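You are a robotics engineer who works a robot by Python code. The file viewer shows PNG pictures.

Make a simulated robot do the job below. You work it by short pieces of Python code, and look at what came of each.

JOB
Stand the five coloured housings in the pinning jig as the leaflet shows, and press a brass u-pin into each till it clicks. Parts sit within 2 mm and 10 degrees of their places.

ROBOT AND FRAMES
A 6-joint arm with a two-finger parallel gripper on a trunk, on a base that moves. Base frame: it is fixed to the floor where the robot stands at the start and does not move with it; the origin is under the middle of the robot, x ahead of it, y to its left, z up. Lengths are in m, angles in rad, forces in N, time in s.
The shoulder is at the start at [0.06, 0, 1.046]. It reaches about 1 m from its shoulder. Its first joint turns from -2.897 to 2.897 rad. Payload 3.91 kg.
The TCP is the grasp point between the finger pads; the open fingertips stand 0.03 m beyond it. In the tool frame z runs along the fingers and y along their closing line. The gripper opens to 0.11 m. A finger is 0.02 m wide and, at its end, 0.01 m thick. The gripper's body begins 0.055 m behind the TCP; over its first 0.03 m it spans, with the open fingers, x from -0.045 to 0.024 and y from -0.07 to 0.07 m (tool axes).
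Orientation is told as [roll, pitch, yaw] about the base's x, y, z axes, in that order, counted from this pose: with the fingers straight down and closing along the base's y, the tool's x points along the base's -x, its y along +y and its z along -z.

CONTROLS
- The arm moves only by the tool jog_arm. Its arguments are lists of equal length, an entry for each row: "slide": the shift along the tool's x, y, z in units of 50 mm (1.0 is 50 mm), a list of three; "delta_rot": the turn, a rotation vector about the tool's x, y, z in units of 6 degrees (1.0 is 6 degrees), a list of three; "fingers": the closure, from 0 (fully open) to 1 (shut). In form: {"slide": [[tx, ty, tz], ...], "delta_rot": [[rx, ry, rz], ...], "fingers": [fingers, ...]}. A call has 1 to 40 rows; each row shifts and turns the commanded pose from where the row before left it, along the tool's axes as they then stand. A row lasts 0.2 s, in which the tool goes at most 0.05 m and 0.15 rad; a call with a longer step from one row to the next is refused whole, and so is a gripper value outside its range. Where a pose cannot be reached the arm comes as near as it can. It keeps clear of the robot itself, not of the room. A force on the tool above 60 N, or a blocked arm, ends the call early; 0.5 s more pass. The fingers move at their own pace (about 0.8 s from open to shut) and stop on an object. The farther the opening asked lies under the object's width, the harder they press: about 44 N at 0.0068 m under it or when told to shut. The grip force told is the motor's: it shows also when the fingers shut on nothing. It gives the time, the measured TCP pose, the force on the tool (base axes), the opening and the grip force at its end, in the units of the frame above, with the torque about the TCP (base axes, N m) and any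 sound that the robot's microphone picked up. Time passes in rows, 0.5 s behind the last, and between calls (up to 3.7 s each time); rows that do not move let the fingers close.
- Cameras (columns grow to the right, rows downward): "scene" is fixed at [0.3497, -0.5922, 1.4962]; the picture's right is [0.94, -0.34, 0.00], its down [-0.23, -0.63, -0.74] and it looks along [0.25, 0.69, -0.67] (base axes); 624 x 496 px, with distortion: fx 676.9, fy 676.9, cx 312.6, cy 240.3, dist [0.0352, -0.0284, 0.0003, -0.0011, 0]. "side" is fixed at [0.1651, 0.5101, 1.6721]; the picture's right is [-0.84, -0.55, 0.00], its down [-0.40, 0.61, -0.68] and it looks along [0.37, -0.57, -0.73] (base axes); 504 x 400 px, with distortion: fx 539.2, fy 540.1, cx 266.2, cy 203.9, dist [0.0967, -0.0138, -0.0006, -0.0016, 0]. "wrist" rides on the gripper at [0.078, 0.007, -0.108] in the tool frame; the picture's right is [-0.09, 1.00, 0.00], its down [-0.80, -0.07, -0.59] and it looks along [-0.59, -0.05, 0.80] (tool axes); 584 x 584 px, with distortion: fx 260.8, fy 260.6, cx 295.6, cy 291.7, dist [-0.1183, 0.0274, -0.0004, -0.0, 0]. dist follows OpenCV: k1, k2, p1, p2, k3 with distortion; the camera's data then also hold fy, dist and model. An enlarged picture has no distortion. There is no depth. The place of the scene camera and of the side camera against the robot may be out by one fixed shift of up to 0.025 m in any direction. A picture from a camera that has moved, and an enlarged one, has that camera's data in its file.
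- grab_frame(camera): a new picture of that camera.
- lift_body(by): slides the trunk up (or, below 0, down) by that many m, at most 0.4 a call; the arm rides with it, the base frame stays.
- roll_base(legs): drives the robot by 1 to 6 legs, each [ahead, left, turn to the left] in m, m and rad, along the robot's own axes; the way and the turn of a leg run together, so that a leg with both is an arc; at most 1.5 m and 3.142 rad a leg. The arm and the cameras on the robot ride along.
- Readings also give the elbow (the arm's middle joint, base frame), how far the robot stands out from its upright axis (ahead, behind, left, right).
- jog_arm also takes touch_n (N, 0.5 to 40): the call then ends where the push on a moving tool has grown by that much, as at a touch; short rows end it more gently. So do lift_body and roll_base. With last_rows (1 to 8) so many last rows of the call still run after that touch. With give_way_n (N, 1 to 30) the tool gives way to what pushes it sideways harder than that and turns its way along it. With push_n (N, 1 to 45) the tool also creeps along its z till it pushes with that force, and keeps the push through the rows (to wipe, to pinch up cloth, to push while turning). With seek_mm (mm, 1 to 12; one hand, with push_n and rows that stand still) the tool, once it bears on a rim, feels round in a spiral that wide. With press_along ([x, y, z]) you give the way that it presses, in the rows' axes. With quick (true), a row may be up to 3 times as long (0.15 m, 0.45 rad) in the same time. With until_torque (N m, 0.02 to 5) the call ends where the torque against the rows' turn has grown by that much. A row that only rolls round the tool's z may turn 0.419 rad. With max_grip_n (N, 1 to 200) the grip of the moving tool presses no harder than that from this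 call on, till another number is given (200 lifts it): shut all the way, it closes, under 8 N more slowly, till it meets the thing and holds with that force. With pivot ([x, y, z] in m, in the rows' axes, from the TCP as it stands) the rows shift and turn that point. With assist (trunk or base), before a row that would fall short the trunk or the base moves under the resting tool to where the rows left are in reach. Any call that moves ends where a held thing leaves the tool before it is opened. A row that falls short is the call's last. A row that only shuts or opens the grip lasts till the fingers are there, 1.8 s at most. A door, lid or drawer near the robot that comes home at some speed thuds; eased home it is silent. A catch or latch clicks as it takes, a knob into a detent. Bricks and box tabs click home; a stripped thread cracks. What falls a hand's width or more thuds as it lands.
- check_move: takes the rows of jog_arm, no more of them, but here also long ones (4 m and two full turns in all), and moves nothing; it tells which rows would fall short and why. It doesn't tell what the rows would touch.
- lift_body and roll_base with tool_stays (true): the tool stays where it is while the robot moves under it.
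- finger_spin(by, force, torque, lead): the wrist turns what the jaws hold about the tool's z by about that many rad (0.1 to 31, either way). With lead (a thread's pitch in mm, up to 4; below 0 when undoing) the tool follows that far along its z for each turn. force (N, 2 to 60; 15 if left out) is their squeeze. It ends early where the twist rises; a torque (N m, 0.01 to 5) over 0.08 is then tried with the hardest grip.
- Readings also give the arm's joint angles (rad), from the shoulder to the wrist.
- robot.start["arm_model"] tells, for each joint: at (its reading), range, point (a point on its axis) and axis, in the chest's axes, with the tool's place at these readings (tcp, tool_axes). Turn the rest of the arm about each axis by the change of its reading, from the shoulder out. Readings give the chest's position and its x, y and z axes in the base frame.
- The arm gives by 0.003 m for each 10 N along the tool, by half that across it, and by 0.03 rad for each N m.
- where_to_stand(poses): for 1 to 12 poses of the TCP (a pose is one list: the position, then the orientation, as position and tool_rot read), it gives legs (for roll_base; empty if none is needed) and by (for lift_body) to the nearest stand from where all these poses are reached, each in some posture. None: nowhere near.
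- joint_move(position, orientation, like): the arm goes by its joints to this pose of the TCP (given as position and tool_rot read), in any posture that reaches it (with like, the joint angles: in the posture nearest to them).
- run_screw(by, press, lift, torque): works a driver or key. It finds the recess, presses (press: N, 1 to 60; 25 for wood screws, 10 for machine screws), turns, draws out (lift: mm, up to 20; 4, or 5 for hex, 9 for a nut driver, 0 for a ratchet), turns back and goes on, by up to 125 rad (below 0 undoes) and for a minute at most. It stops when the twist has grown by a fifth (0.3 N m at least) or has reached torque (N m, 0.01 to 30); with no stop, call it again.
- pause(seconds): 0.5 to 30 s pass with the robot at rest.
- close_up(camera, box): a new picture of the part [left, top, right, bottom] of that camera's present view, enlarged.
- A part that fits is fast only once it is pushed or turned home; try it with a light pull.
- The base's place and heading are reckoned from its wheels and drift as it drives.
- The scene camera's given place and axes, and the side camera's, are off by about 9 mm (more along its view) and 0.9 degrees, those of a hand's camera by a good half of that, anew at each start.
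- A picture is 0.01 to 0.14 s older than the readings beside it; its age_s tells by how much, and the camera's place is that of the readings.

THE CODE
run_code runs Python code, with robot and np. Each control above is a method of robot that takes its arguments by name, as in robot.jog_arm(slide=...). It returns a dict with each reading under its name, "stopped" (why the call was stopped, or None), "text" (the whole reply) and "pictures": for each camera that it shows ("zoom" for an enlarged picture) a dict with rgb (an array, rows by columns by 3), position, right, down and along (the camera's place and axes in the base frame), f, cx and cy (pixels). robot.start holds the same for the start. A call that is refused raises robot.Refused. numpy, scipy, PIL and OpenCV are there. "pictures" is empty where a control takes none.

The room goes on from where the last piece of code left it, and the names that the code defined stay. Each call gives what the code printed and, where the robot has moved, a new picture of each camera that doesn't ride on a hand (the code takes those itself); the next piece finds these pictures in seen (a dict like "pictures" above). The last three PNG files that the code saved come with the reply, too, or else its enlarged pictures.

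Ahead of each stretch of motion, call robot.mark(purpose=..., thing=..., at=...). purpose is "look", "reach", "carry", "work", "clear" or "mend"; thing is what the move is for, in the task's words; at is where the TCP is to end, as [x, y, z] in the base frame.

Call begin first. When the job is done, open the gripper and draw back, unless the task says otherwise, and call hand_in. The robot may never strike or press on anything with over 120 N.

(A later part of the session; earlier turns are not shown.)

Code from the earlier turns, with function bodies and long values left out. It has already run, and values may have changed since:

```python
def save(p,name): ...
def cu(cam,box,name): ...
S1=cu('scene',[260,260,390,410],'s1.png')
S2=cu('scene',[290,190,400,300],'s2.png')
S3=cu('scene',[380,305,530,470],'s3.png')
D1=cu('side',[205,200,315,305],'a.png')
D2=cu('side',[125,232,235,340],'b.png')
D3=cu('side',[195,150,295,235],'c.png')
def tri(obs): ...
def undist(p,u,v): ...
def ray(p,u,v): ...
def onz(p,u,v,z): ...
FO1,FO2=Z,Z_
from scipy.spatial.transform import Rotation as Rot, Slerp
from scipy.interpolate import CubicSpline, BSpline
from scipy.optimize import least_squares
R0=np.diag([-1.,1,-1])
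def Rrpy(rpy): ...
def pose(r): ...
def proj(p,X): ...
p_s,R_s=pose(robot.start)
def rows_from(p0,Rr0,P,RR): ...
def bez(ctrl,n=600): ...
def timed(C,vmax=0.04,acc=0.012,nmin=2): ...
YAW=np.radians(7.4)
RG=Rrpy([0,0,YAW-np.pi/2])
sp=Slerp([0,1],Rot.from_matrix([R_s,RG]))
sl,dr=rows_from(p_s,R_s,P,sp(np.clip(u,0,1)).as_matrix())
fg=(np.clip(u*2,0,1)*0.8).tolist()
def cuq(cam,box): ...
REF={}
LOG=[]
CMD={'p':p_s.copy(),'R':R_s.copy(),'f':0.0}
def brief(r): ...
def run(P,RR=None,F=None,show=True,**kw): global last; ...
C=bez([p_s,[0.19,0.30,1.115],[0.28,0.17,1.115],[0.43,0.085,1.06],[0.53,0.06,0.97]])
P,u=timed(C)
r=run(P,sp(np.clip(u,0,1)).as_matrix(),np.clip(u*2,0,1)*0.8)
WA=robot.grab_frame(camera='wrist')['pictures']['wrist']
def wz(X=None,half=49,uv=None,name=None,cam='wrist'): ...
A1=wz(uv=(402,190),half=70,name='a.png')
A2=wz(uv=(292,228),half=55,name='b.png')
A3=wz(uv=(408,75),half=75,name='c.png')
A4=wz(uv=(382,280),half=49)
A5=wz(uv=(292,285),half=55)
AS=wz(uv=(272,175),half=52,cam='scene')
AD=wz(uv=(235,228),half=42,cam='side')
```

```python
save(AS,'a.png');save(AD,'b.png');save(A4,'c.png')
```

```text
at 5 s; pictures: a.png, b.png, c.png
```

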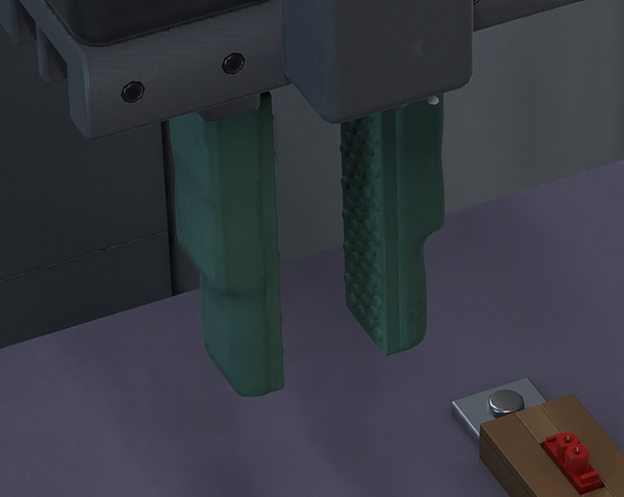

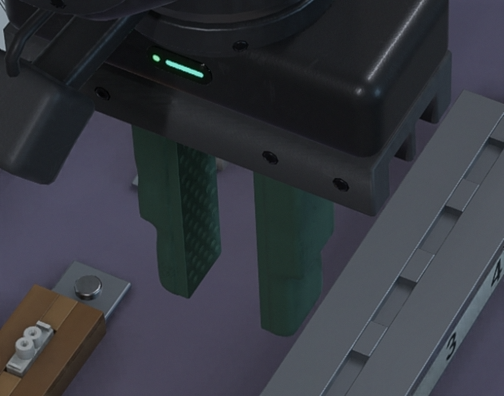

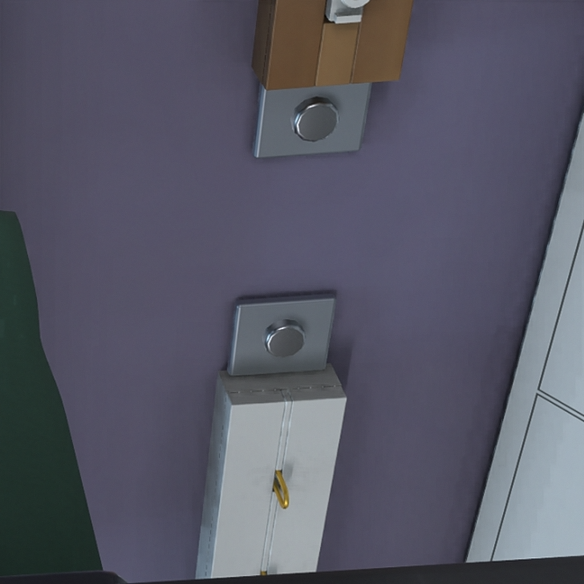

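```python
PAR={};PRI={}
def addp(n,v,s):
    if n not in PAR: PAR[n]=np.atleast_1d(np.array(v,float)).copy()
    PRI[n]=(np.atleast_1d(np.array(v,float)),np.atleast_1d(np.array(s,float)))
addp('c_wrist',[0]*6,[.006]*3+[.012]*3);addp('c_scene',[0]*6,[.02]*3+[.02]*3);addp('c_side',[0]*6,[.02]*3+[.02]*3)
addp('J',[0.554,-0.0527,0.823,YAW],[.05,.05,.05,.1]);addp('H',[0.6385,0.0973,0.817,YAW],[.05,.05,.05,.1]);addp('P',[0.6743,-0.178,0.815,YAW],[.05,.05,.05,.1])
addp('dJ',[.0995,.0215,.0115,.004],[.01]*4);addp('dH',[.098,.014,.0115,.004],[.01]*4);addp('dP',[.098,.014,.004,.001],[.01]*4)
addp('pitch',.036,.002);addp('fin',[.01,0.0,.03],[.001,.001,.0003])
addp('hole',[.003,.007],[.002,.005])
def camc(p,Q=None):
    Q=Q or PAR
    c=Q['c_'+p['cam']];M=np.c_[p['right'],p['down'],p['along']];U,_,Vt=np.linalg.svd(M);M=U@Vt
    o=np.array(p['position'])+M@c[:3];M=M@Rot.from_rotvec(c[3:]).as_matrix()
    if p['cam']=='wrist' and p.get('stop') in Q:
        e=Q[p['stop']];E=Rot.from_rotvec(e[3:]).as_matrix();t=p['tcp'][0]
        o=t+e[:3]+E@(o-t);M=E@M
    q=dict(p);q.update(position=o,right=M[:,0],down=M[:,1],along=M[:,2]);return q
def fx(Q,n,a,b,h=0):
    x,y,z,s=Q[n];return np.array([x-np.sin(s)*a+np.cos(s)*b,y+np.cos(s)*a+np.sin(s)*b,z+h])
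def tcpc(p,Q):
    t,R=p['tcp']
    if p.get('stop') in Q:
        e=Q[p['stop']];return t+e[:3],Rot.from_rotvec(e[3:]).as_matrix()@R
    return t,R
def pt(Q,k,p=None):
    t=k[0]
    if t=='cor': return fx(Q,k[1],k[2]*Q['d'+k[1]][0],k[3]*Q['d'+k[1]][1])
    if t=='seam': return fx(Q,k[1],k[2]*Q['d'+k[1]][0],k[3]*Q['d'+k[1]][3])
    if t=='slot': return fx(Q,k[1],(2-k[2])*Q['pitch'][0]+k[3]*Q['d'+k[1]][2],k[4]*Q['d'+k[1]][3])
    if t=='hole':
        o=Q.get('oH%d'%k[1],[0,0,0]);return fx(Q,'H',(2-k[1])*Q['pitch'][0]+k[2]*Q['hole'][0]+o[0],o[1]-k[2]*Q['hole'][0]*o[2],Q['hole'][1])
    if t=='fin':
        T,R=tcpc(p,Q);f=Q['fin'];return T+R@np.array([k[1]*f[0],k[2]*(p['width']/2+f[1]),f[2]])
    if t=='free': return Q[k[1]]
    if t=='fn': return k[1](Q,p)
for i in range(5): addp('oH%d'%i,[0,0,0],[.0003,.0003,.02])
OBS=[]   # (pic,[(key,u,v,sigma)])
EDG=[]   # (pic,keyA,keyB,points,sigma)
def tag(p,cam,stop=None):
    p['cam']=cam
    if stop is not None:
        p['stop']=stop;addp(stop,[0]*6,[.0003]*3+[.001]*3)
    return p
def ob(p,L,s=1.2): OBS.append((p,[(k,u,v,s) for k,u,v in L]))
for p in (S1,S2,S3):tag(p,'scene')
for p in (D1,D2,D3):tag(p,'side')
for k,p in REF.items(): tag(p,'scene' if k[:2]=='sc' else 'side')
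for p in (A1,A2,A3,A4,A5):tag(p,'wrist','sA')
tag(AS,'scene','sA');tag(AD,'side','sA')
for p in (FO1,FO2): p['tcp']=(p_s,R_s);p['width']=0.1097;tag(p,'wrist','s0')
c=lambda n,a,b:('cor',n,a,b)
ob(S1,[(c('J',1,-1),138,63),(c('J',1,1),231,30),(c('J',-1,1),476,375),(c('J',-1,-1),373,418)])
ob(D1,[(c('J',1,-1),198,324),(c('J',1,1),122,294),(c('J',-1,1),293,38),(c('J',-1,-1),361,62)])
ob(S2,[(c('H',1,-1),109,66),(c('H',1,1),179,42),(c('H',-1,1),470,397),(c('H',-1,-1),393,428)])
ob(D2,[(c('H',1,-1),161,333),(c('H',1,1),115,313),(c('H',-1,1),318,39),(c('H',-1,-1),359,54)],2)
ob(S3,[(c('P',1,-1),135,58),(c('P',1,1),189,38),(c('P',-1,1),477,388),(c('P',-1,-1),419,418)])
ob(D3,[(c('P',1,-1),181,322),(c('P',1,1),129,303),(c('P',-1,1),319,49),(c('P',-1,-1),367,66)])
ob(A1,[(('hole',1,1),304,5),(('hole',1,-1),300,32),(('hole',2,1),279,176),(('hole',2,-1),275,199),(('hole',3,1),257,321),(('hole',3,-1),254,340),(('hole',4,1),238,444),(('hole',4,-1),236,461),(c('H',-1,-1),177,523),(c('H',-1,1),263,517)])
ob(A2,[(c('J',1,-1),234,194),(c('J',1,1),444,176),(('slot','J',0,1,-1),328,265),(('slot','J',0,1,1),361,262),(('slot','J',0,-1,-1),336,360),(('slot','J',0,-1,1),367,358),(('fin',1,-1),150,386),(('fin',1,1),362,367)])
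ob(A3,[(c('H',1,-1),245,156),(c('H',1,1),365,141),(('hole',0,1),296,275),(('hole',0,-1),292,303),(('hole',1,1),269,453),(('hole',1,-1),266,476)])
ob(A4,[(c('H',-1,-1),265,90),(c('H',-1,1),400,80),(c('P',1,-1),231,404),(c('P',1,1),347,397)])
ob(AS,[(('fin',-1,-1),284,387),(('fin',-1,1),386,355),(('fin',1,1),346,305),(c('H',1,-1),481,424),(c('H',1,1),574,393)],1.5)
ob(AD,[(('fin',1,1),189,298),(('fin',-1,1),221,254),(('fin',1,-1),262,327)],1.5)
ob(FO1,[(('fin',1,-1),395,143),(('fin',-1,-1),432,250)],2);ob(FO2,[(('fin',1,1),127,125),(('fin',-1,1),113,232)],2)
def solve(free=None,obs=None,edg=None,verbose=True,loss='soft_l1'):
    free=free or list(PAR);obs=OBS if obs is None else obs;edg=EDG if edg is None else edg
    ix=np.cumsum([0]+[len(PAR[n]) for n in free])
    def unp(x):
        Q=dict(PAR)
        for i,n in enumerate(free):Q[n]=x[ix[i]:ix[i+1]]
        return Q
    def res(x):
        Q=unp(x);R=[(Q[n]-PRI[n][0])/PRI[n][1] for n in free];cc={}
        def gc(p):
            if id(p) not in cc: cc[id(p)]=camc(p,Q)
            return cc[id(p)]
        for p,L in obs:
            uv=proj(gc(p),[pt(Q,l[0],p) for l in L]);a=np.array([l[1:] for l in L])
            R.append(((uv-a[:,:2])/a[:,2:]).ravel())
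        for p,ka,kb,E,s in edg:
            a,b=proj(gc(p),[pt(Q,ka,p),pt(Q,kb,p)]);n=np.array([a[1]-b[1],b[0]-a[0]]);n/=np.linalg.norm(n)
            R.append((E-a)@n/s)
        return np.concatenate(R)
    x0=np.concatenate([PAR[n] for n in free])
    S=least_squares(res,x0,x_scale=1e-3,loss=loss,f_scale=1.5,max_nfev=30)
    PAR.update(unp(S.x));sd=np.sqrt(np.diag(np.linalg.inv(S.jac.T@S.jac)))
    if verbose:
        print('rms',np.sqrt(np.mean(S.fun**2)),len(S.fun))
        for i,n in enumerate(free): print(n,np.round(PAR[n]*1000,2),'+-',np.round(sd[ix[i]:ix[i+1]]*1000,2))
    return S
import time;t0=time.time()
S=solve();print(time.time()-t0)
for p,L in OBS:
    print(p['cam'],np.round(proj(camc(p),[pt(PAR,l[0],p) for l in L])-np.array([l[1:3] for l in L]),1).tolist())
```

```text
rms 0.8847470495506545 203
c_wrist [  9.84   1.71   4.38  -3.7  -18.54   7.69] +- [1.02 0.7  1.51 4.08 6.53 3.15]
c_scene [-17.27   7.95  12.02 -13.82  15.98  10.85] +- [3.03 3.59 9.74 4.4  3.53 6.12]
c_side [-20.83  11.63   6.87  -0.18  19.82  -7.08] +- [5.85 4.36 9.83 4.46 6.12 4.12]
J [550.93 -55.68 801.34 113.86] +- [1.28 1.43 1.79 4.75]
H [639.08  94.86 790.03 113.56] +- [1.6  0.99 2.06 4.66]
P [ 670.85 -182.49  792.3   114.54] +- [2.56 2.79 2.14 5.17]
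dJ [99.62 21.57 11.06  3.49] +- [1.05 0.27 0.18 0.14]
dH [97.74 13.92 11.5   4.  ] +- [ 1.03  0.19 10.   10.  ]
dP [97.72 13.8   4.    1.  ] +- [ 1.1   0.22 10.   10.  ]
pitch [35.92] +- [0.39]
fin [ 9.27  0.82 29.98] +- [0.16 0.17 0.3 ]
hole [2.62 6.67] +- [0.08 0.55]
oH0 [0.19 0.06 0.74] +- [ 0.23  0.21 19.41]
oH1 [-0.02 -0.03  1.35] +- [ 0.18  0.19 18.97]
oH2 [ 0.06  0.01 -1.66] +- [ 0.2   0.2  19.49]
oH3 [ 0.04  0.01 -0.23] +- [ 0.22  0.21 19.51]
oH4 [ 0.01 -0.02  1.02] +- [ 0.24  0.22 19.61]
sA [ 0.   -0.    0.01  0.08 -0.19  0.11] +- [0.3  0.3  0.3  1.   1.01 1.  ]
s0 [ 0. -0. -0. -0. -0. -0.] +- [0.3 0.3 0.3 1.  1.  1. ]
1.7306244373321533
scene [[-0.1, 0.6], [-0.9, -0.4], [-0.4, -1.2], [0.3, 1.5]]
side [[-0.5, 0.6], [0.6, -1.3], [-0.1, -1.3], [0.6, 0.5]]
scene [[0.2, -0.7], [0.4, -0.1], [0.8, -0.5], [1.2, -1.5]]
side [[0.2, 0.4], [-0.6, -1.8], [0.0, 0.4], [2.2, 3.2]]
scene [[-0.3, 1.7], [-1.5, -0.8], [-0.1, 0.0], [-0.1, 0.5]]
side [[0.3, 0.8], [-0.1, -0.6], [-0.5, 0.1], [0.1, 0.0]]
wrist [[0.4, -0.4], [0.3, -0.3], [-0.3, 0.3], [0.3, -0.0], [-0.1, -0.0], [0.0, 0.2], [0.3, 0.3], [-0.2, -0.2], [-1.1, 0.6], [0.3, 0.1]]
wrist [[0.1, 0.0], [-0.2, 0.2], [0.1, -0.3], [-0.2, 0.1], [0.1, 0.1], [0.4, -0.4], [2.0, -0.6], [1.6, -0.9]]
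wrist [[0.3, -0.2], [-0.1, -0.4], [-0.0, 0.2], [-0.2, 0.4], [-0.2, 0.4], [-0.6, 0.5]]
wrist [[0.0, -0.5], [-0.8, -0.4], [1.0, 0.3], [0.0, 0.2]]
scene [[0.5, 0.6], [-0.4, -1.4], [0.4, 0.5], [-0.6, 1.1], [-0.3, 1.1]]
side [[0.2, 0.5], [-1.4, -0.4], [0.6, 0.2]]
wrist [[-5.3, 9.2], [-3.5, 0.2]]
wrist [[-14.3, 1.3], [-10.3, 1.7]]
at 5 s; pictures: none, as the robot has not moved
```

```python
def Ryaw(s): return Rrpy([0,0,s-np.pi/2])
def glide(ctrl,R=None,f=None,vmax=0.04,acc=0.012,fspan=(0,1),**kw):
    C=bez([CMD['p']]+[np.array(c_,float) for c_ in ctrl]);P,u=timed(C,vmax,acc)
    RR=None if R is None else Slerp([0,1],Rot.from_matrix([CMD['R'],R]))(np.clip(u,0,1)).as_matrix()
    F=None if f is None else CMD['f']+(f-CMD['f'])*np.clip((u-fspan[0])/(fspan[1]-fspan[0]),0,1)
    return run(P,RR,F,**kw)
hb=fx(PAR,'H',-0.036,0,0.007)
tgt=hb+[0,0,0.03+0.022]
print(tgt)
r=glide([[0.59,0.059,0.93],tgt+[0,0,0.04],tgt],R=Ryaw(0.114))
WB=robot.grab_frame(camera='wrist')['pictures']['wrist'];WB['tcp']=pose(last);tag(WB,'wrist','sB')
def shot(X,half=49,cam='wrist',stop=None,name=None):
    f=robot.grab_frame(camera=cam)['pictures'][cam];f['tcp']=pose(last);tag(f,cam,stop)
    p=wz(uv=proj(camc(f),X)[0],half=half,cam=cam,name=name);return tag(p,cam,stop)
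B1=shot(hb+[0,-0.005,0],stop='sB',name='a.png')
B2=shot(fx(PAR,'J',0.05,0),half=60,stop='sB',name='b.png')
B3=shot(fx(PAR,'H',0.045,0),half=90,stop='sB',name='c.png')
```

```text
[0.6432 0.0591 0.849 ]
time_s=6.8 | position=[0.6427, 0.0594, 0.8505] | tool_rot=[0.002, 0.002, -1.458] | ft_force=[0.0, 0.3, 0.6] | torque=[-0.03, 0.0, -0.02] | width=0.022 | gripper_force=0.0 | stopped=None  err mm [-0.46  0.3   1.47]
at 7 s; pictures: scene, side, a.png, b.png, c.png
```

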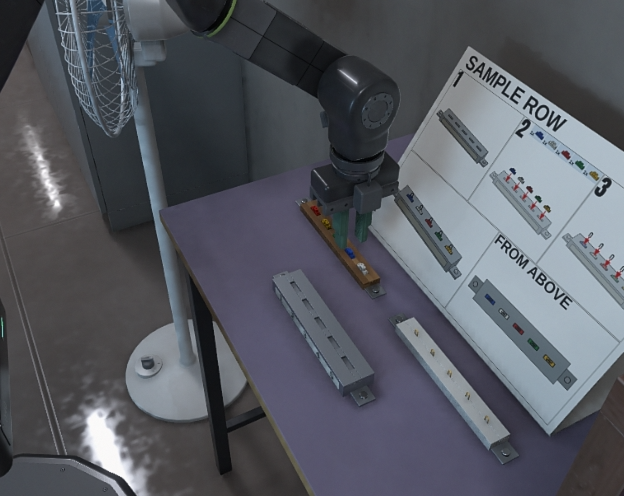

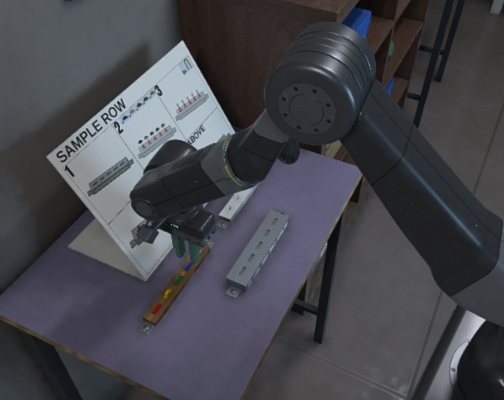

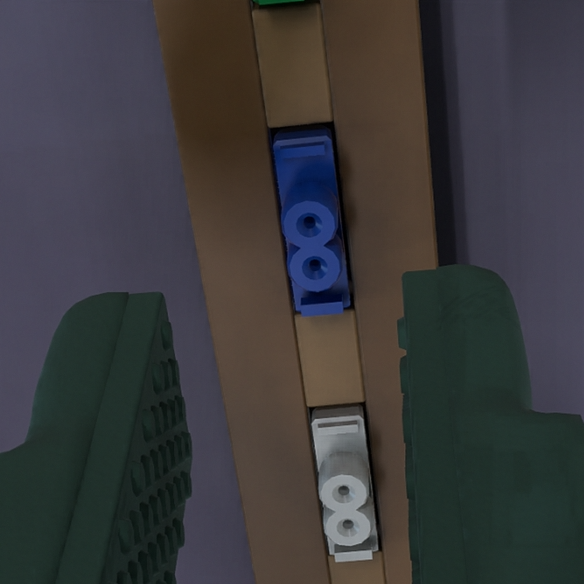

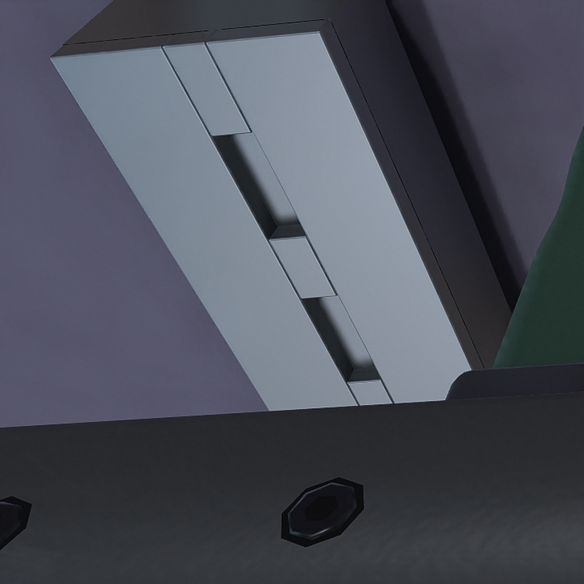

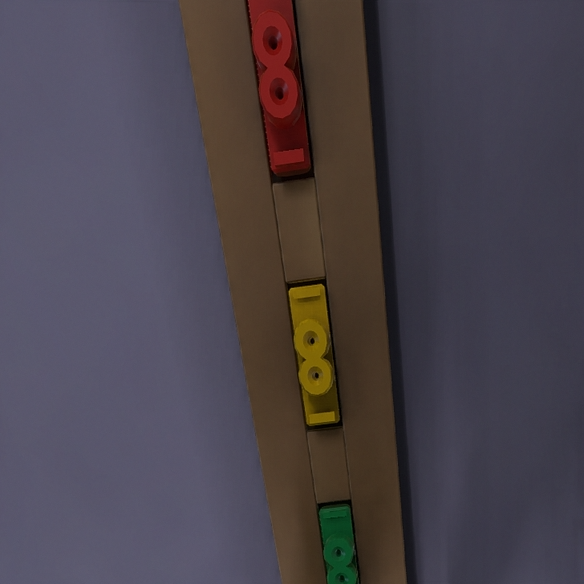

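```python
s_=lambda n,i,a,b:('slot',n,i,a,b)
ob(B1,[(('hole',3,1),309,222),(('hole',3,-1),314.5,267),(('hole',4,1),343.5,492),(('hole',4,-1),347.5,527),(s_('H',3,1,-1),268,127),(s_('H',3,1,1),333,122),(s_('H',3,-1,-1),294,315),(s_('H',3,-1,1),354,310),(s_('H',4,1,-1),306,408),(s_('H',4,1,1),364,403),(s_('H',2,-1,-1),252,9),(s_('H',2,-1,1),321,3),(('fin',1,-1),163,292),(('fin',1,1),403,271)],1)
ob(B2,[(c('J',1,-1),51,57),(c('J',1,1),321,32),(('seam','J',1,-1),162,46),(('seam','J',1,1),205,42),(s_('J',0,1,-1),211,135),(s_('J',0,1,1),251,132),(s_('J',0,-1,-1),269,239),(s_('J',0,-1,1),306,236),(s_('J',1,1,-1),301,298),(s_('J',1,1,1),337,295),(s_('J',1,-1,-1),347,381),(s_('J',1,-1,1),381,379)],1)
ob(B3,[(('hole',0,1),272,40),(('hole',0,-1),279,91),(('hole',1,1),311,340),(('hole',1,-1),316,376),(('hole',2,1),339,552)],1)
S=solve()
BS=shot(hb+[0,0,0.01],half=52,cam='scene',stop='sB',name='a.png')
BD=shot(hb+[0,0,0.01],half=42,cam='side',stop='sB',name='b.png')
for p in (BS,BD):
    print(proj(camc(p),[pt(PAR,('fin',a,b),p) for a in (1,-1) for b in (1,-1)]))
    print(proj(camc(p),[pt(PAR,('hole',a,b),p) for a in (3,4) for b in (1,-1)]))
```

```text
rms 1.391130136775172 271
c_wrist [ 5.69  1.61  4.9  -2.24  0.43  6.86] +- [0.44 0.41 0.65 2.   2.97 2.95]
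c_scene [-13.17  11.79  11.72  -8.58  12.03  -1.2 ] +- [2.83 2.59 3.58 3.04 3.03 3.33]
c_side [-9.91 13.9   6.16  2.53  7.59 -9.79] +- [3.34 2.63 3.6  2.48 3.38 3.75]
J [553.29 -55.11 800.97 124.43] +- [0.53 0.63 0.72 3.59]
H [639.83  96.58 791.34 124.43] +- [0.37 0.47 0.84 3.57]
P [ 674.73 -180.72  793.01  123.95] +- [1.  1.1 1.  4.2]
dJ [99.71 21.65 11.01  3.41] +- [0.34 0.12 0.08 0.06]
dH [97.7  13.97 11.56  3.64] +- [0.29 0.11 0.07 0.05]
dP [97.81 13.87  4.    1.  ] +- [ 0.42  0.16 10.   10.  ]
pitch [36.04] +- [0.13]
fin [ 9.12  0.76 29.98] +- [0.15 0.09 0.3 ]
hole [2.66 6.39] +- [0.04 0.28]
oH0 [ 0.03 -0.14  3.54] +- [ 0.17  0.15 17.81]
oH1 [-0.05 -0.08  3.57] +- [ 0.12  0.12 17.81]
oH2 [ 0.12  0.03 -3.22] +- [ 0.15  0.15 19.32]
oH3 [ 0.12 -0.01 -1.08] +- [ 0.14  0.08 16.34]
oH4 [ 0.03  0.   -1.63] +- [ 0.19  0.1  16.98]
sA [ 0.14  0.22  0.05  0.49 -0.8  -0.09] +- [0.31 0.31 0.29 1.03 1.15 0.83]
s0 [-0.  0.  0. -0.  0.  0.] +- [0.3 0.3 0.3 1.  1.  1. ]
sB [-0.14 -0.22 -0.04 -0.37  0.62  0.4 ] +- [0.31 0.31 0.29 1.   1.08 0.86]
[[336.4685 169.9071]
 [250.9444 199.3845]
 [374.1902 216.0948]
 [287.9224 246.317 ]]
[[306.278  263.5672]
 [317.187  277.0475]
 [382.0347 356.8331]
 [393.4693 370.9787]]
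[[202.8013 180.1296]
 [264.1248 206.791 ]
 [233.1886 141.0236]
 [294.0604 167.1371]]
[[243.4172 222.6336]
 [251.9508 211.1025]
 [300.1479 145.7091]
 [308.3424 134.6501]]
at 7 s; pictures: a.png, b.png
```

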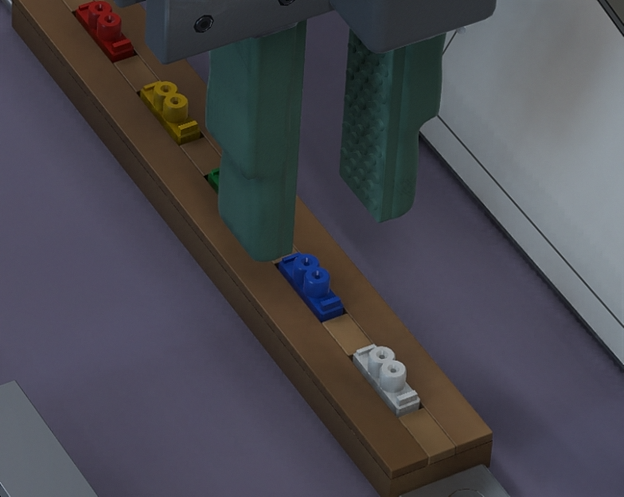

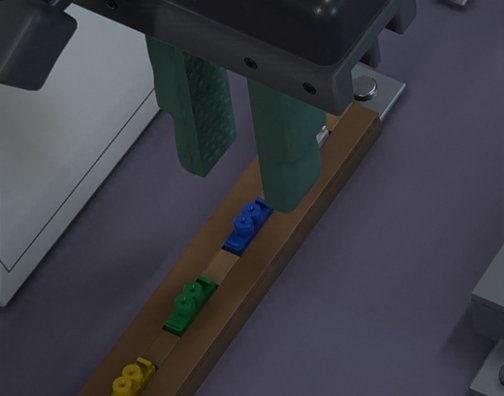

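```python
ob(BS,[(('fin',1,1),340,175),(('fin',-1,1),381,223),(('fin',-1,-1),293,252),(('hole',3,1),306.5,263),(('hole',3,-1),317,276),(('hole',4,1),381.5,356),(('hole',4,-1),393,370),(c('H',-1,1),492,433),(c('H',-1,-1),391,472)],1.2)
ob(BD,[(('fin',1,1),204,177),(('fin',-1,1),235,136),(('fin',1,-1),266,204),(('hole',3,1),243,222),(('hole',3,-1),252,211)],1.2)
addp('wopen',0.1097,.003)
def finopen(a,b):
    def f(Q,p):
        T,R=tcpc(p,Q);ff=Q['fin'];return T+R@np.array([a*ff[0],b*(Q['wopen'][0]/2+ff[1]),ff[2]])
    return ('fn',f)
OBS[:]=[o for o in OBS if o[0] is not FO1 and o[0] is not FO2]
ob(FO1,[(finopen(1,-1),395,143),(finopen(-1,-1),432,250)],1.5);ob(FO2,[(finopen(1,1),127,125),(finopen(-1,1),113,232)],1.5)
for s in('sA','sB'): addp(s,[0]*6,[.0007]*3+[.002]*3)
S=solve()
def showres():
    for p,L in OBS:
        print(p['cam'],p.get('stop'),np.round(proj(camc(p),[pt(PAR,l[0],p) for l in L])-np.array([l[1:3] for l in L]),1).tolist())
showres()
```

```text
rms 1.399938876998285 300
c_wrist [ 6.75  1.75  2.78 -2.17 -6.84  8.02] +- [0.57 0.47 1.04 2.42 3.54 3.65]
c_scene [-13.93  14.15  11.65  -5.21  12.45   1.98] +- [3.46 2.35 5.78 2.47 3.7  3.44]
c_side [-13.67  11.48  -0.54   0.47  11.65 -10.04] +- [3.72 3.04 6.23 2.71 3.67 3.98]
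J [552.28 -54.64 802.06 121.12] +- [0.75 0.99 0.9  4.01]
H [639.81  97.3  792.01 119.52] +- [0.67 0.74 0.93 3.9 ]
P [ 673.38 -180.81  793.92  119.55] +- [1.22 1.68 1.03 4.45]
dJ [100.09  21.77  11.05   3.44] +- [0.63 0.17 0.1  0.06]
dH [98.12 13.97 11.61  3.65] +- [0.6  0.13 0.09 0.05]
dP [97.88 13.89  4.    1.  ] +- [ 0.65  0.18 10.   10.  ]
pitch [36.18] +- [0.23]
fin [ 9.32  0.89 29.99] +- [0.15 0.1  0.3 ]
hole [2.67 6.49] +- [0.04 0.18]
oH0 [ 0.02 -0.1   3.53] +- [ 0.17  0.14 17.78]
oH1 [-0.07 -0.04  3.5 ] +- [ 0.12  0.12 17.83]
oH2 [ 0.11  0.05 -3.74] +- [ 0.15  0.15 19.4 ]
oH3 [ 0.16  0.02 -2.16] +- [ 0.11  0.08 16.  ]
oH4 [ 0.12  0.03 -1.4 ] +- [ 0.14  0.1  16.76]
sA [ 0.05  0.61  0.64 -0.09 -2.26  0.1 ] +- [0.62 0.67 0.76 1.79 2.31 1.51]
s0 [-0. -0.  0. -0.  0.  0.] +- [0.3 0.3 0.3 1.  1.  1. ]
sB [-0.04 -0.64 -0.58  0.67  1.5   0.7 ] +- [0.63 0.68 0.74 1.84 2.08 1.54]
wopen [111.69] +- [0.66]
scene None [[-1.5, 0.7], [-1.4, -0.0], [-0.3, -0.8], [-0.8, 1.7]]
side None [[-0.6, 0.3], [0.3, -1.6], [-0.5, -1.4], [0.5, 0.3]]
scene None [[0.3, -1.1], [0.8, 0.0], [1.0, -1.3], [1.0, -2.8]]
side None [[-0.1, -1.3], [-0.7, -3.4], [0.1, -0.6], [2.1, 2.1]]
scene None [[-0.2, 1.3], [-0.9, -0.8], [0.4, -0.1], [-0.2, 0.1]]
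side None [[0.3, -0.0], [-0.1, -1.4], [-0.2, 0.3], [0.4, 0.2]]
wrist sA [[0.6, -0.8], [0.5, -0.3], [0.1, -0.1], [0.5, -0.1], [0.0, -0.3], [0.1, 0.2], [0.4, 0.4], [-0.1, 0.1], [-1.0, 1.0], [0.0, 0.1]]
wrist sA [[-0.3, 1.2], [0.4, 0.4], [0.6, -0.0], [-0.3, 0.2], [0.6, -0.2], [0.3, -0.7], [14.8, 2.8], [13.9, 3.0]]
wrist sA [[0.9, -0.2], [-0.1, 0.1], [-0.4, 0.0], [-0.6, 0.5], [-0.0, 0.0], [-0.5, 0.4]]
wrist sA [[0.1, 0.1], [-1.3, -0.5], [0.9, 0.3], [-0.3, -0.6]]
scene sA [[0.4, 0.3], [0.5, -0.8], [1.8, 1.0], [-0.4, 0.6], [0.2, 1.2]]
side sA [[0.5, 0.1], [-0.7, -0.6], [0.5, 0.1]]
wrist sB [[-0.2, 0.4], [-0.2, -0.7], [-0.4, -0.0], [-0.1, -0.3], [-0.1, 1.0], [-0.0, -0.6], [-0.2, -0.0], [0.0, -0.7], [0.6, -0.4], [0.5, -0.6], [-0.4, 0.9], [-1.3, -0.4], [0.0, -6.6], [-0.2, -7.4]]
wrist sB [[-0.1, 0.0], [-1.9, -1.0], [0.8, 0.2], [0.2, 0.1], [0.4, -0.2], [0.6, -0.9], [-0.7, -0.3], [-0.0, -0.5], [-0.1, 0.1], [0.1, 0.2], [0.0, 1.4], [0.2, 0.8]]
wrist sB [[0.4, -0.5], [0.1, 0.2], [0.0, 0.2], [-0.3, 0.1], [-0.5, 0.5]]
scene sB [[-1.3, -0.1], [-3.6, -1.1], [-2.6, 0.7], [0.1, -0.0], [0.4, 0.5], [0.7, 0.2], [0.6, 0.3], [1.4, -0.1], [0.1, 0.1]]
side sB [[0.1, 2.3], [-0.2, 3.6], [-0.2, 2.1], [0.1, -0.9], [-0.3, -1.4]]
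wrist s0 [[-1.5, 11.6], [-0.7, 2.4]]
wrist s0 [[-2.6, 4.4], [-0.1, 3.8]]
at 7 s; pictures: none, as the robot has not moved
```

```python
for p in (FO1,A2,WB,B1,B2,B3):
    T,R=p['tcp'];M=np.c_[p['right'],p['down'],p['along']]
    print(R.T@(p['position']-T),(R.T@M).T.ravel(),p['position'])
for p,uvs in ((A2,[(150,386),(362,367)]),(B1,[(163,292),(403,271)])):
    print([undist(p,*uv) for uv in uvs])
g=robot.grab_frame(camera='wrist');print({k:v for k,v in g.items() if k!='pictures'})
print(last['text'])
print(robot.check_move(slide=[[0,0,0]],delta_rot=[[0,0,0]],fingers=[0.8]))
```

```text
[ 0.0803  0.007  -0.1089] [-0.0893  0.996  -0.0009 -0.801  -0.0723 -0.5942 -0.5919 -0.0525  0.8044] [0.1059 0.4381 1.2164]
[ 0.0793  0.0048 -0.108 ] [-0.0869  0.9962  0.0002 -0.8002 -0.0697 -0.5957 -0.5935 -0.052   0.8032] [0.5245 0.1386 1.0782]
[ 0.0782  0.0062 -0.1085] [-0.0876  0.9962 -0.0007 -0.8003 -0.0708 -0.5954 -0.5932 -0.0515  0.8034] [0.6399 0.1376 0.9592]
[ 0.0782  0.0062 -0.1085] [-0.0876  0.9962 -0.0007 -0.8003 -0.0708 -0.5954 -0.5932 -0.0515  0.8034] [0.6399 0.1376 0.9592]
[ 0.0782  0.0062 -0.1085] [-0.0876  0.9962 -0.0007 -0.8003 -0.0708 -0.5954 -0.5932 -0.0515  0.8034] [0.6399 0.1376 0.9592]
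[ 0.0782  0.0062 -0.1085] [-0.0876  0.9962 -0.0007 -0.8003 -0.0708 -0.5954 -0.5932 -0.0515  0.8034] [0.6399 0.1376 0.9592]
[array([-0.1205, -0.1811]), array([ 0.0379, -0.1953])]
[array([-0.1202, -0.1816]), array([ 0.0377, -0.1954])]
{'stopped': None, 'text': 'taken', 'taken': ''}
time_s: 6.8
position: [0.6427, 0.0594, 0.8505]
tool_rot: [0.002, 0.002, -1.458]
ft_force: [0.0, 0.3, 0.6]
torque: [-0.03, 0.0, -0.02]
width: 0.022
gripper_force: 0.0
joint angles: [-0.211, 0.993, 0.0, 1.264, 0.002, 0.881, 1.669]
elbow: [0.3846, 0.0704, 1.3204]
joints allow a turn about the tool's z of: [1.222, -4.538]
trunk travel left (down, up): [-0.461, 0.079]
robot x, y, heading: [0.0027, -0.0005, 0.002]
stands out: [0.701, 0.28, 0.28, 0.28]
chest position: [0.0011, -0.0002, 1.046]
chest axes: [[1.0, 0.0, -0.0017], [0.0, 1.0, -0.0004], [0.0017, 0.0004, 1.0]]
{'stopped': None, 'text': 'every row is in reach', 'every row is in reach': '', 'pictures': {}}
at 7 s; pictures: scene, side
```

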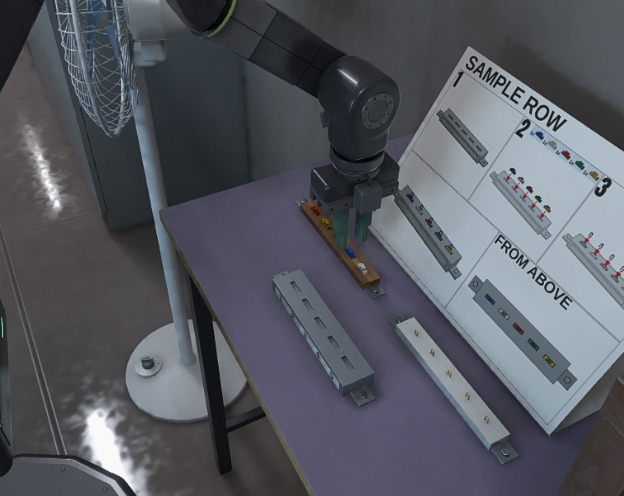

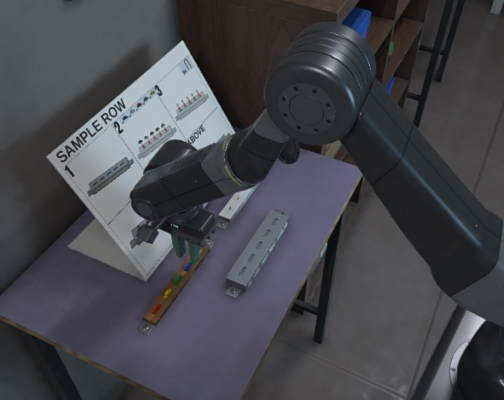

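```python
CN=np.array([0.0785,0.0066,-0.1083]);MN=np.array([[-0.0879,0.9961,-0.0005],[-0.8005,-0.0709,-0.5951],[-0.5929,-0.052,0.8037]]).T
U,_,Vt=np.linalg.svd(MN);MN=U@Vt
STOP={}
def newstop(name,pic,reading,cmd):
    M=np.c_[pic['right'],pic['down'],pic['along']];U,_,Vt=np.linalg.svd(M);Rc=U@Vt@MN.T
    R=Rot.from_matrix([Rc,reading[1]]).mean().as_matrix();Tc=np.array(pic['position'])-R@CN
    Ts=[Tc,reading[0]]+([cmd] if cmd is not None else [])
    STOP[name]=dict(T=np.mean(Ts,axis=0),R=R,Tc=Tc,Tr=reading[0],cmd=cmd)
    PAR.pop(name,None);addp(name,[0]*6,[.0005]*3+[.001]*3)
def hand(s,Q=None):
    Q=Q or PAR;e=Q[s];return STOP[s]['T']+e[:3],Rot.from_rotvec(e[3:]).as_matrix()@STOP[s]['R']
def tcpc(p,Q): return hand(p['stop'],Q)
def camc(p,Q=None):
    Q=Q or PAR;c=Q['c_'+p['cam']]
    if p['cam']=='wrist':
        T,R=hand(p['stop'],Q);o=T+R@CN;M=R@MN
    else:
        if '_M' not in p:
            U,_,Vt=np.linalg.svd(np.c_[p['right'],p['down'],p['along']]);p['_M']=U@Vt
        M=p['_M'];o=np.array(p['position'])
    o=o+M@c[:3];M=M@Rot.from_rotvec(c[3:]).as_matrix()
    q=dict(p);q.update(position=o,right=M[:,0],down=M[:,1],along=M[:,2]);return q
newstop('s0',FO1,(p_s,R_s),None);newstop('sA',A1,A1['tcp'],A1['cmd']['p']);newstop('sB',B1,B1['tcp'],B1['cmd']['p'])
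S=solve();showres()
for s in STOP: print(s,hand(s)[0],STOP[s]['Tc'],STOP[s]['Tr'],STOP[s]['cmd'])
```

```text
rms 0.5009333871099944 300
c_wrist [ 5.6   1.03  3.82 -2.02 -0.89  4.05] +- [0.47 0.38 0.77 1.94 2.94 2.2 ]
c_scene [-15.95  14.46  13.67  -5.27  14.47  -6.41] +- [2.31 2.01 4.05 2.13 2.47 2.82]
c_side [-4.38 15.79  4.74  3.57  2.05 -8.91] +- [3.14 2.55 4.52 2.35 3.05 2.74]
J [553.53 -54.06 800.99 125.96] +- [0.56 0.68 0.66 2.82]
H [639.92  97.83 791.49 125.47] +- [0.49 0.5  0.65 2.69]
P [ 675.14 -179.21  793.25  126.13] +- [0.91 1.18 0.77 3.44]
dJ [99.66 21.69 11.01  3.42] +- [0.45 0.14 0.08 0.06]
dH [97.69 13.95 11.55  3.63] +- [0.42 0.11 0.08 0.05]
dP [97.7  13.87  4.    1.  ] +- [ 0.48  0.16 10.   10.  ]
pitch [36.] +- [0.17]
fin [ 9.57  0.82 29.98] +- [0.12 0.08 0.3 ]
hole [2.66 6.49] +- [0.04 0.18]
oH0 [ 0.01 -0.13  3.47] +- [ 0.16  0.14 17.83]
oH1 [-0.06 -0.07  3.52] +- [ 0.12  0.12 17.82]
oH2 [ 0.11  0.03 -3.61] +- [ 0.15  0.15 19.38]
oH3 [ 0.15 -0.   -2.19] +- [ 0.11  0.08 15.96]
oH4 [ 0.12  0.02 -1.37] +- [ 0.14  0.09 16.71]
wopen [109.8] +- [0.5]
s0 [-0. -0. -0.  0.  0.  0.] +- [0.5 0.5 0.5 1.  1.  1. ]
sA [-0.11  0.32  0.   -0.   -0.13 -0.14] +- [0.46 0.44 0.46 0.96 0.96 0.82]
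sB [ 0.12 -0.33  0.02 -0.06  0.36  0.32] +- [0.46 0.44 0.46 0.96 1.   0.84]
scene None [[-0.4, 0.4], [-0.6, 0.2], [-0.1, -0.8], [-0.1, 1.1]]
side None [[-0.7, 0.1], [0.2, -1.5], [-0.3, -1.2], [0.6, 0.1]]
scene None [[0.2, -1.3], [0.5, 0.2], [0.6, -1.0], [0.8, -2.9]]
side None [[0.0, -0.8], [-0.6, -2.7], [-0.0, 0.1], [2.1, 2.5]]
scene None [[-0.3, 1.4], [-1.2, -0.5], [0.1, 0.1], [-0.2, 0.1]]
side None [[0.2, 0.4], [-0.3, -0.6], [-0.4, 0.3], [0.4, -0.2]]
wrist sA [[0.5, -0.8], [0.5, -0.3], [0.1, -0.2], [0.6, -0.2], [0.1, -0.3], [0.1, 0.1], [0.5, 0.3], [-0.0, -0.0], [-1.0, 1.1], [0.2, 0.2]]
wrist sA [[-0.4, 0.7], [0.2, 0.1], [0.4, -0.3], [-0.6, -0.1], [0.3, -0.4], [-0.1, -0.9], [0.3, -0.5], [0.1, 0.4]]
wrist sA [[0.8, -0.2], [-0.1, 0.1], [-0.5, 0.3], [-0.7, 0.8], [-0.0, 0.1], [-0.5, 0.4]]
wrist sA [[0.0, 0.2], [-1.0, -0.4], [0.8, 0.6], [-0.0, -0.4]]
scene sA [[0.2, -0.0], [0.1, 0.0], [0.7, 0.1], [-0.6, 0.3], [-0.1, 1.4]]
side sA [[0.2, 0.7], [0.3, -1.3], [-0.1, 0.4]]
wrist sB [[-0.1, 0.6], [-0.1, -0.5], [-0.4, 0.1], [-0.0, -0.2], [-0.0, 1.1], [0.1, -0.6], [-0.2, 0.0], [0.0, -0.8], [0.6, -0.3], [0.5, -0.7], [-0.4, 1.0], [-1.2, -0.4], [-0.2, 0.1], [0.4, 0.6]]
wrist sB [[-0.3, 0.2], [-1.4, -1.0], [1.0, 0.2], [0.4, 0.1], [0.6, 0.0], [0.8, -0.7], [-0.6, -0.1], [0.1, -0.3], [-0.2, 0.1], [-0.0, 0.1], [-0.2, 1.3], [-0.0, 0.7]]
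wrist sB [[0.5, -0.7], [0.2, 0.1], [0.1, 0.2], [-0.3, 0.1], [-0.4, 0.6]]
scene sB [[-0.3, -0.9], [-1.7, -0.3], [-0.6, 0.7], [-0.1, 0.1], [0.3, 0.5], [0.5, 0.2], [0.4, 0.3], [0.9, 0.2], [-0.1, -0.1]]
side sB [[0.1, 0.9], [1.0, 1.0], [-0.6, 0.6], [-0.1, -0.1], [-0.6, -0.5]]
wrist s0 [[-0.5, 1.1], [1.0, -2.8]]
wrist s0 [[-0.2, -1.7], [0.6, 2.6]]
s0 [0.1852 0.4312 1.1077] [0.1842 0.4314 1.108 ] [0.1861 0.431  1.1074] None
sA [0.5293 0.06   0.9701] [0.5281 0.0598 0.97  ] [0.53   0.0592 0.9703] [0.53 0.06 0.97]
sB [0.6429 0.0589 0.8501] [0.6424 0.0591 0.8507] [0.6427 0.0594 0.8505] [0.6432 0.0591 0.849 ]
at 7 s; pictures: none, as the robot has not moved
```

```python
for d in (0.002,0.003,0.004,0.005):
    print(d,proj(camc(B2),pt(PAR,s_('J',0,-1,-1))-[0,0,d]),proj(camc(A2),pt(PAR,s_('J',0,-1,-1))-[0,0,d]))
hw=fx(PAR,'H',-0.072,0,0.003)
E1=shot(hw,half=12,cam='scene',stop='sB',name='a.png')
E2=shot(fx(PAR,'H',-0.036,0,0.003),half=20,stop='sB',name='b.png')
E3=shot(fx(PAR,'J',0.072,0,0),half=20,stop='sB',name='c.png')
```

```text
0.002 [[273.2463 231.7495]] [[336.1213 355.6967]]
0.003 [[275.6392 228.2041]] [[336.046  353.7625]]
0.004 [[278.0131 224.6868]] [[335.9712 351.8386]]
0.005 [[280.3682 221.1973]] [[335.8967 349.9248]]
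at 7 s; pictures: a.png, b.png, c.png
```

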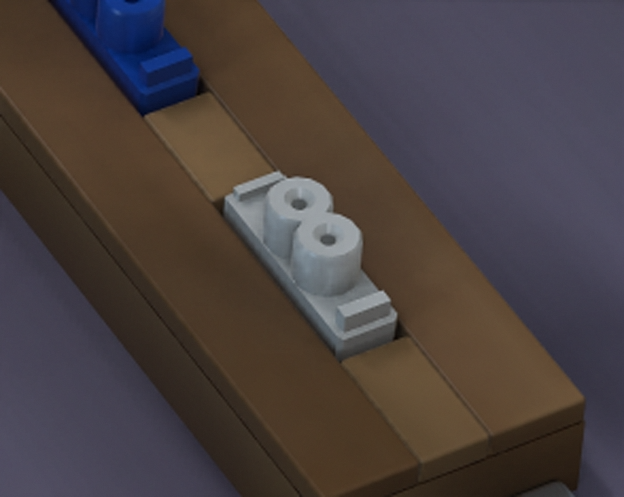

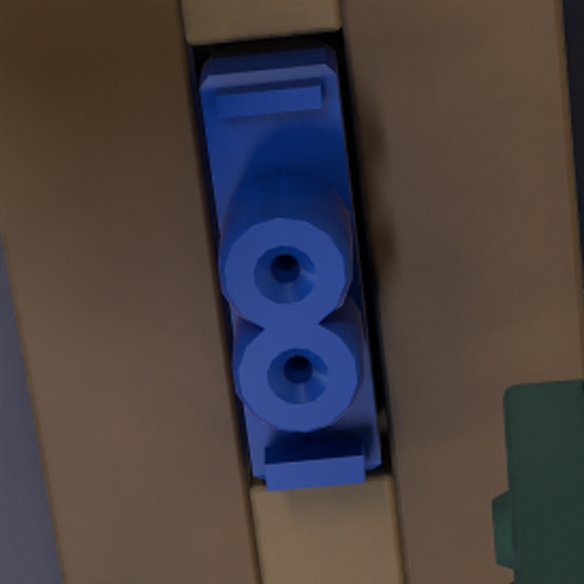

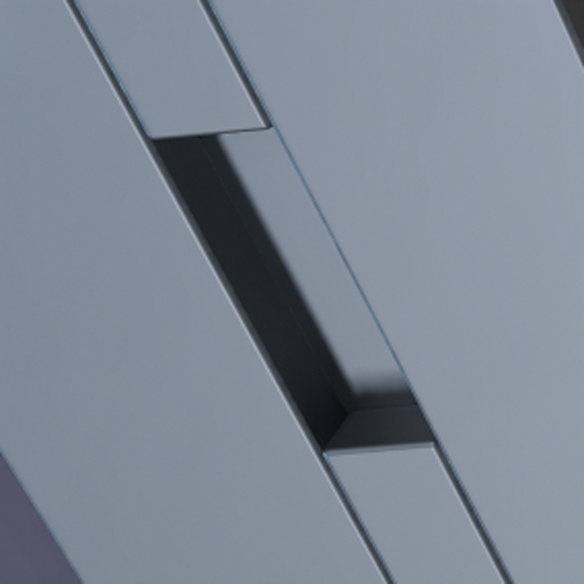

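```python
def loc(n,X):
    x,y,z,s=PAR[n];d=np.array(X)-[x,y,z];return np.array([-np.sin(s)*d[0]+np.cos(s)*d[1],np.cos(s)*d[0]+np.sin(s)*d[1],d[2]])
def onh(p,u,v,n,h): return loc(n,onz(camc(p),u,v,PAR[n][2]+h))*1000
for d in (0,0.003,0.0035,0.004): print(d,proj(camc(E3),pt(PAR,s_('J',0,-1,-1))-[0,0,d]))
print('slot',[onh(E3,*uv,'J',0) for uv in [(152,139),(272,127),(324,452),(435,443)]])
print('rack slot',[onh(E2,*uv,'H',0) for uv in [(187,45),(343,30),(251,485),(393,473)]])
print('cyl',[onh(E2,*uv,'H',0.0065) for uv in [(224,275),(346,270),(254,275),(315,273),(285,274),(297,376),(285,217),(300,432)]])
for h in (0.001,0.0015,0.002):
    print(h,'base',[onh(E2,*uv,'H',h) for uv in [(200,92),(338,82),(268,70),(253,474),(381,463)]])
    print('   E1',[onh(E1,*uv,'H',h) for uv in [(224,200),(335,338),(398,316),(369,330)]])
```

```text
0 [[320.643  449.6983]]
0.003 [[342.5047 417.3068]]
0.0035 [[346.0977 411.9833]]
0.004 [[349.6764 406.6809]]
slot [array([82.7854, -3.3488,  0.    ]), array([82.8431,  3.4312,  0.    ]), array([60.7955, -3.2952,  0.    ]), array([60.753 ,  3.3515,  0.    ])]
rack slot [array([-24.3668,  -3.6694,   0.    ]), array([-24.4217,   3.6985,   0.    ]), array([-47.4063,  -3.5107,   0.    ]), array([-47.4986,   3.729 ,   0.    ])]
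cyl [array([-33.1565,  -2.8605,   6.5   ]), array([-33.512 ,   2.8652,   6.5   ]), array([-33.3051,  -1.4593,   6.5   ]), array([-33.5077,   1.4013,   6.5   ]), array([-33.4089,  -0.0054,   6.5   ]), array([-38.6339,  -0.0487,   6.5   ]), array([-30.6031,   0.3281,   6.5   ]), array([-41.5668,  -0.2456,   6.5   ])]
0.001 base [array([-26.3146,  -3.278 ,   1.    ]), array([-26.5158,   3.2361,   1.    ]), array([-25.5934,   0.0343,   1.    ]), array([-46.304 ,  -3.2484,   1.    ]), array([-46.3775,   3.2268,   1.    ])]
   E1 [array([-61.1731,  -2.8727,   1.    ]), array([-81.2543,  -2.8619,   1.    ]), array([-81.4239,   3.7534,   1.    ]), array([-81.7737,   0.4484,   1.    ])]
0.0015 base [array([-26.1256,  -3.2353,   1.5   ]), array([-26.3261,   3.2589,   1.5   ]), array([-25.4066,   0.0668,   1.5   ]), array([-46.0539,  -3.2058,   1.5   ]), array([-46.1272,   3.2496,   1.5   ])]
   E1 [array([-61.5968,  -3.1545,   1.5   ]), array([-81.6634,  -3.1437,   1.5   ]), array([-81.8329,   3.4667,   1.5   ]), array([-82.1823,   0.1641,   1.5   ])]
0.002 base [array([-25.9365,  -3.1927,   2.    ]), array([-26.1365,   3.2816,   2.    ]), array([-25.2198,   0.0994,   2.    ]), array([-45.8038,  -3.1633,   2.    ]), array([-45.8768,   3.2724,   2.    ])]
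   E1 [array([-62.0205,  -3.4364,   2.    ]), array([-82.0724,  -3.4256,   2.    ]), array([-82.2418,   3.18  ,   2.    ]), array([-82.591 ,  -0.1202,   2.    ])]
at 7 s; pictures: none, as the robot has not moved
```

```python
YAW=0.1257
NS=[0]
def stopnow():
    NS[0]+=1;s='s%d'%NS[0]
    w=robot.grab_frame(camera='wrist')['pictures']['wrist']
    newstop(s,w,pose(last),CMD['p'].copy());global CUR;CUR=s;return s
tgt=fx(PAR,'H',-0.036,0,0.0025+0.03)
robot.mark(purpose='reach',thing='blue housing',at=tgt.tolist())
r=glide([tgt+[0,0,0.012],tgt],R=Ryaw(YAW),vmax=0.008,acc=0.004)
s=stopnow();print(STOP[s])
G1=shot(fx(PAR,'H',-0.028,0,0),stop=s,name='a.png')
GS=shot(hb,half=52,cam='scene',stop=s,name='b.png')
GD=shot(hb,half=42,cam='side',stop=s,name='c.png')
G2=shot(fx(PAR,'H',0.03,0,0),half=90,stop=s)
G3=shot(fx(PAR,'J',0.08,0,0),half=60,stop=s)
for p in (G1,GS,GD):
    print(proj(camc(p),[pt(PAR,('fin',a,b),p) for a in (1,-1) for b in (1,-1)]))
    print(proj(camc(p),[pt(PAR,('hole',a,b),p) for a in (3,) for b in (1,-1)]))
```

```text
time_s=8.5 | position=[0.6448, 0.0622, 0.8246] | tool_rot=[-0.001, 0.001, -1.443] | ft_force=[0.8, -0.1, 0.2] | torque=[-0.03, 0.02, -0.02] | width=0.022 | gripper_force=0.1 | stopped=None  err mm [0.37 0.08 0.61]
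{'T': array([0.6442, 0.0618, 0.8242]), 'R': array([[-0.1293,  0.9916, -0.0006],
       [ 0.9916,  0.1293,  0.0015],
       [ 0.0016, -0.0004, -1.    ]]), 'Tc': array([0.6432, 0.0611, 0.8241]), 'Tr': array([0.6448, 0.0622, 0.8246]), 'cmd': array([0.6444, 0.0621, 0.824 ])}
[[408.5306 287.0742]
 [168.2173 307.5896]
 [421.1501 454.0939]
 [197.7735 471.8512]]
[[297.7886 374.3773]
 [303.402  421.045 ]]
[[332.7799 209.3308]
 [249.1047 239.3083]
 [372.598  257.4483]
 [288.2058 288.2136]]
[[306.4301 229.0768]
 [317.2922 242.5446]]
[[198.7726 214.9298]
 [259.6629 240.5742]
 [229.3536 173.8533]
 [289.7704 198.9452]]
[[237.5553 206.376 ]
 [246.0928 194.9087]]
at 8 s; pictures: scene, side, a.png, b.png, c.png
```

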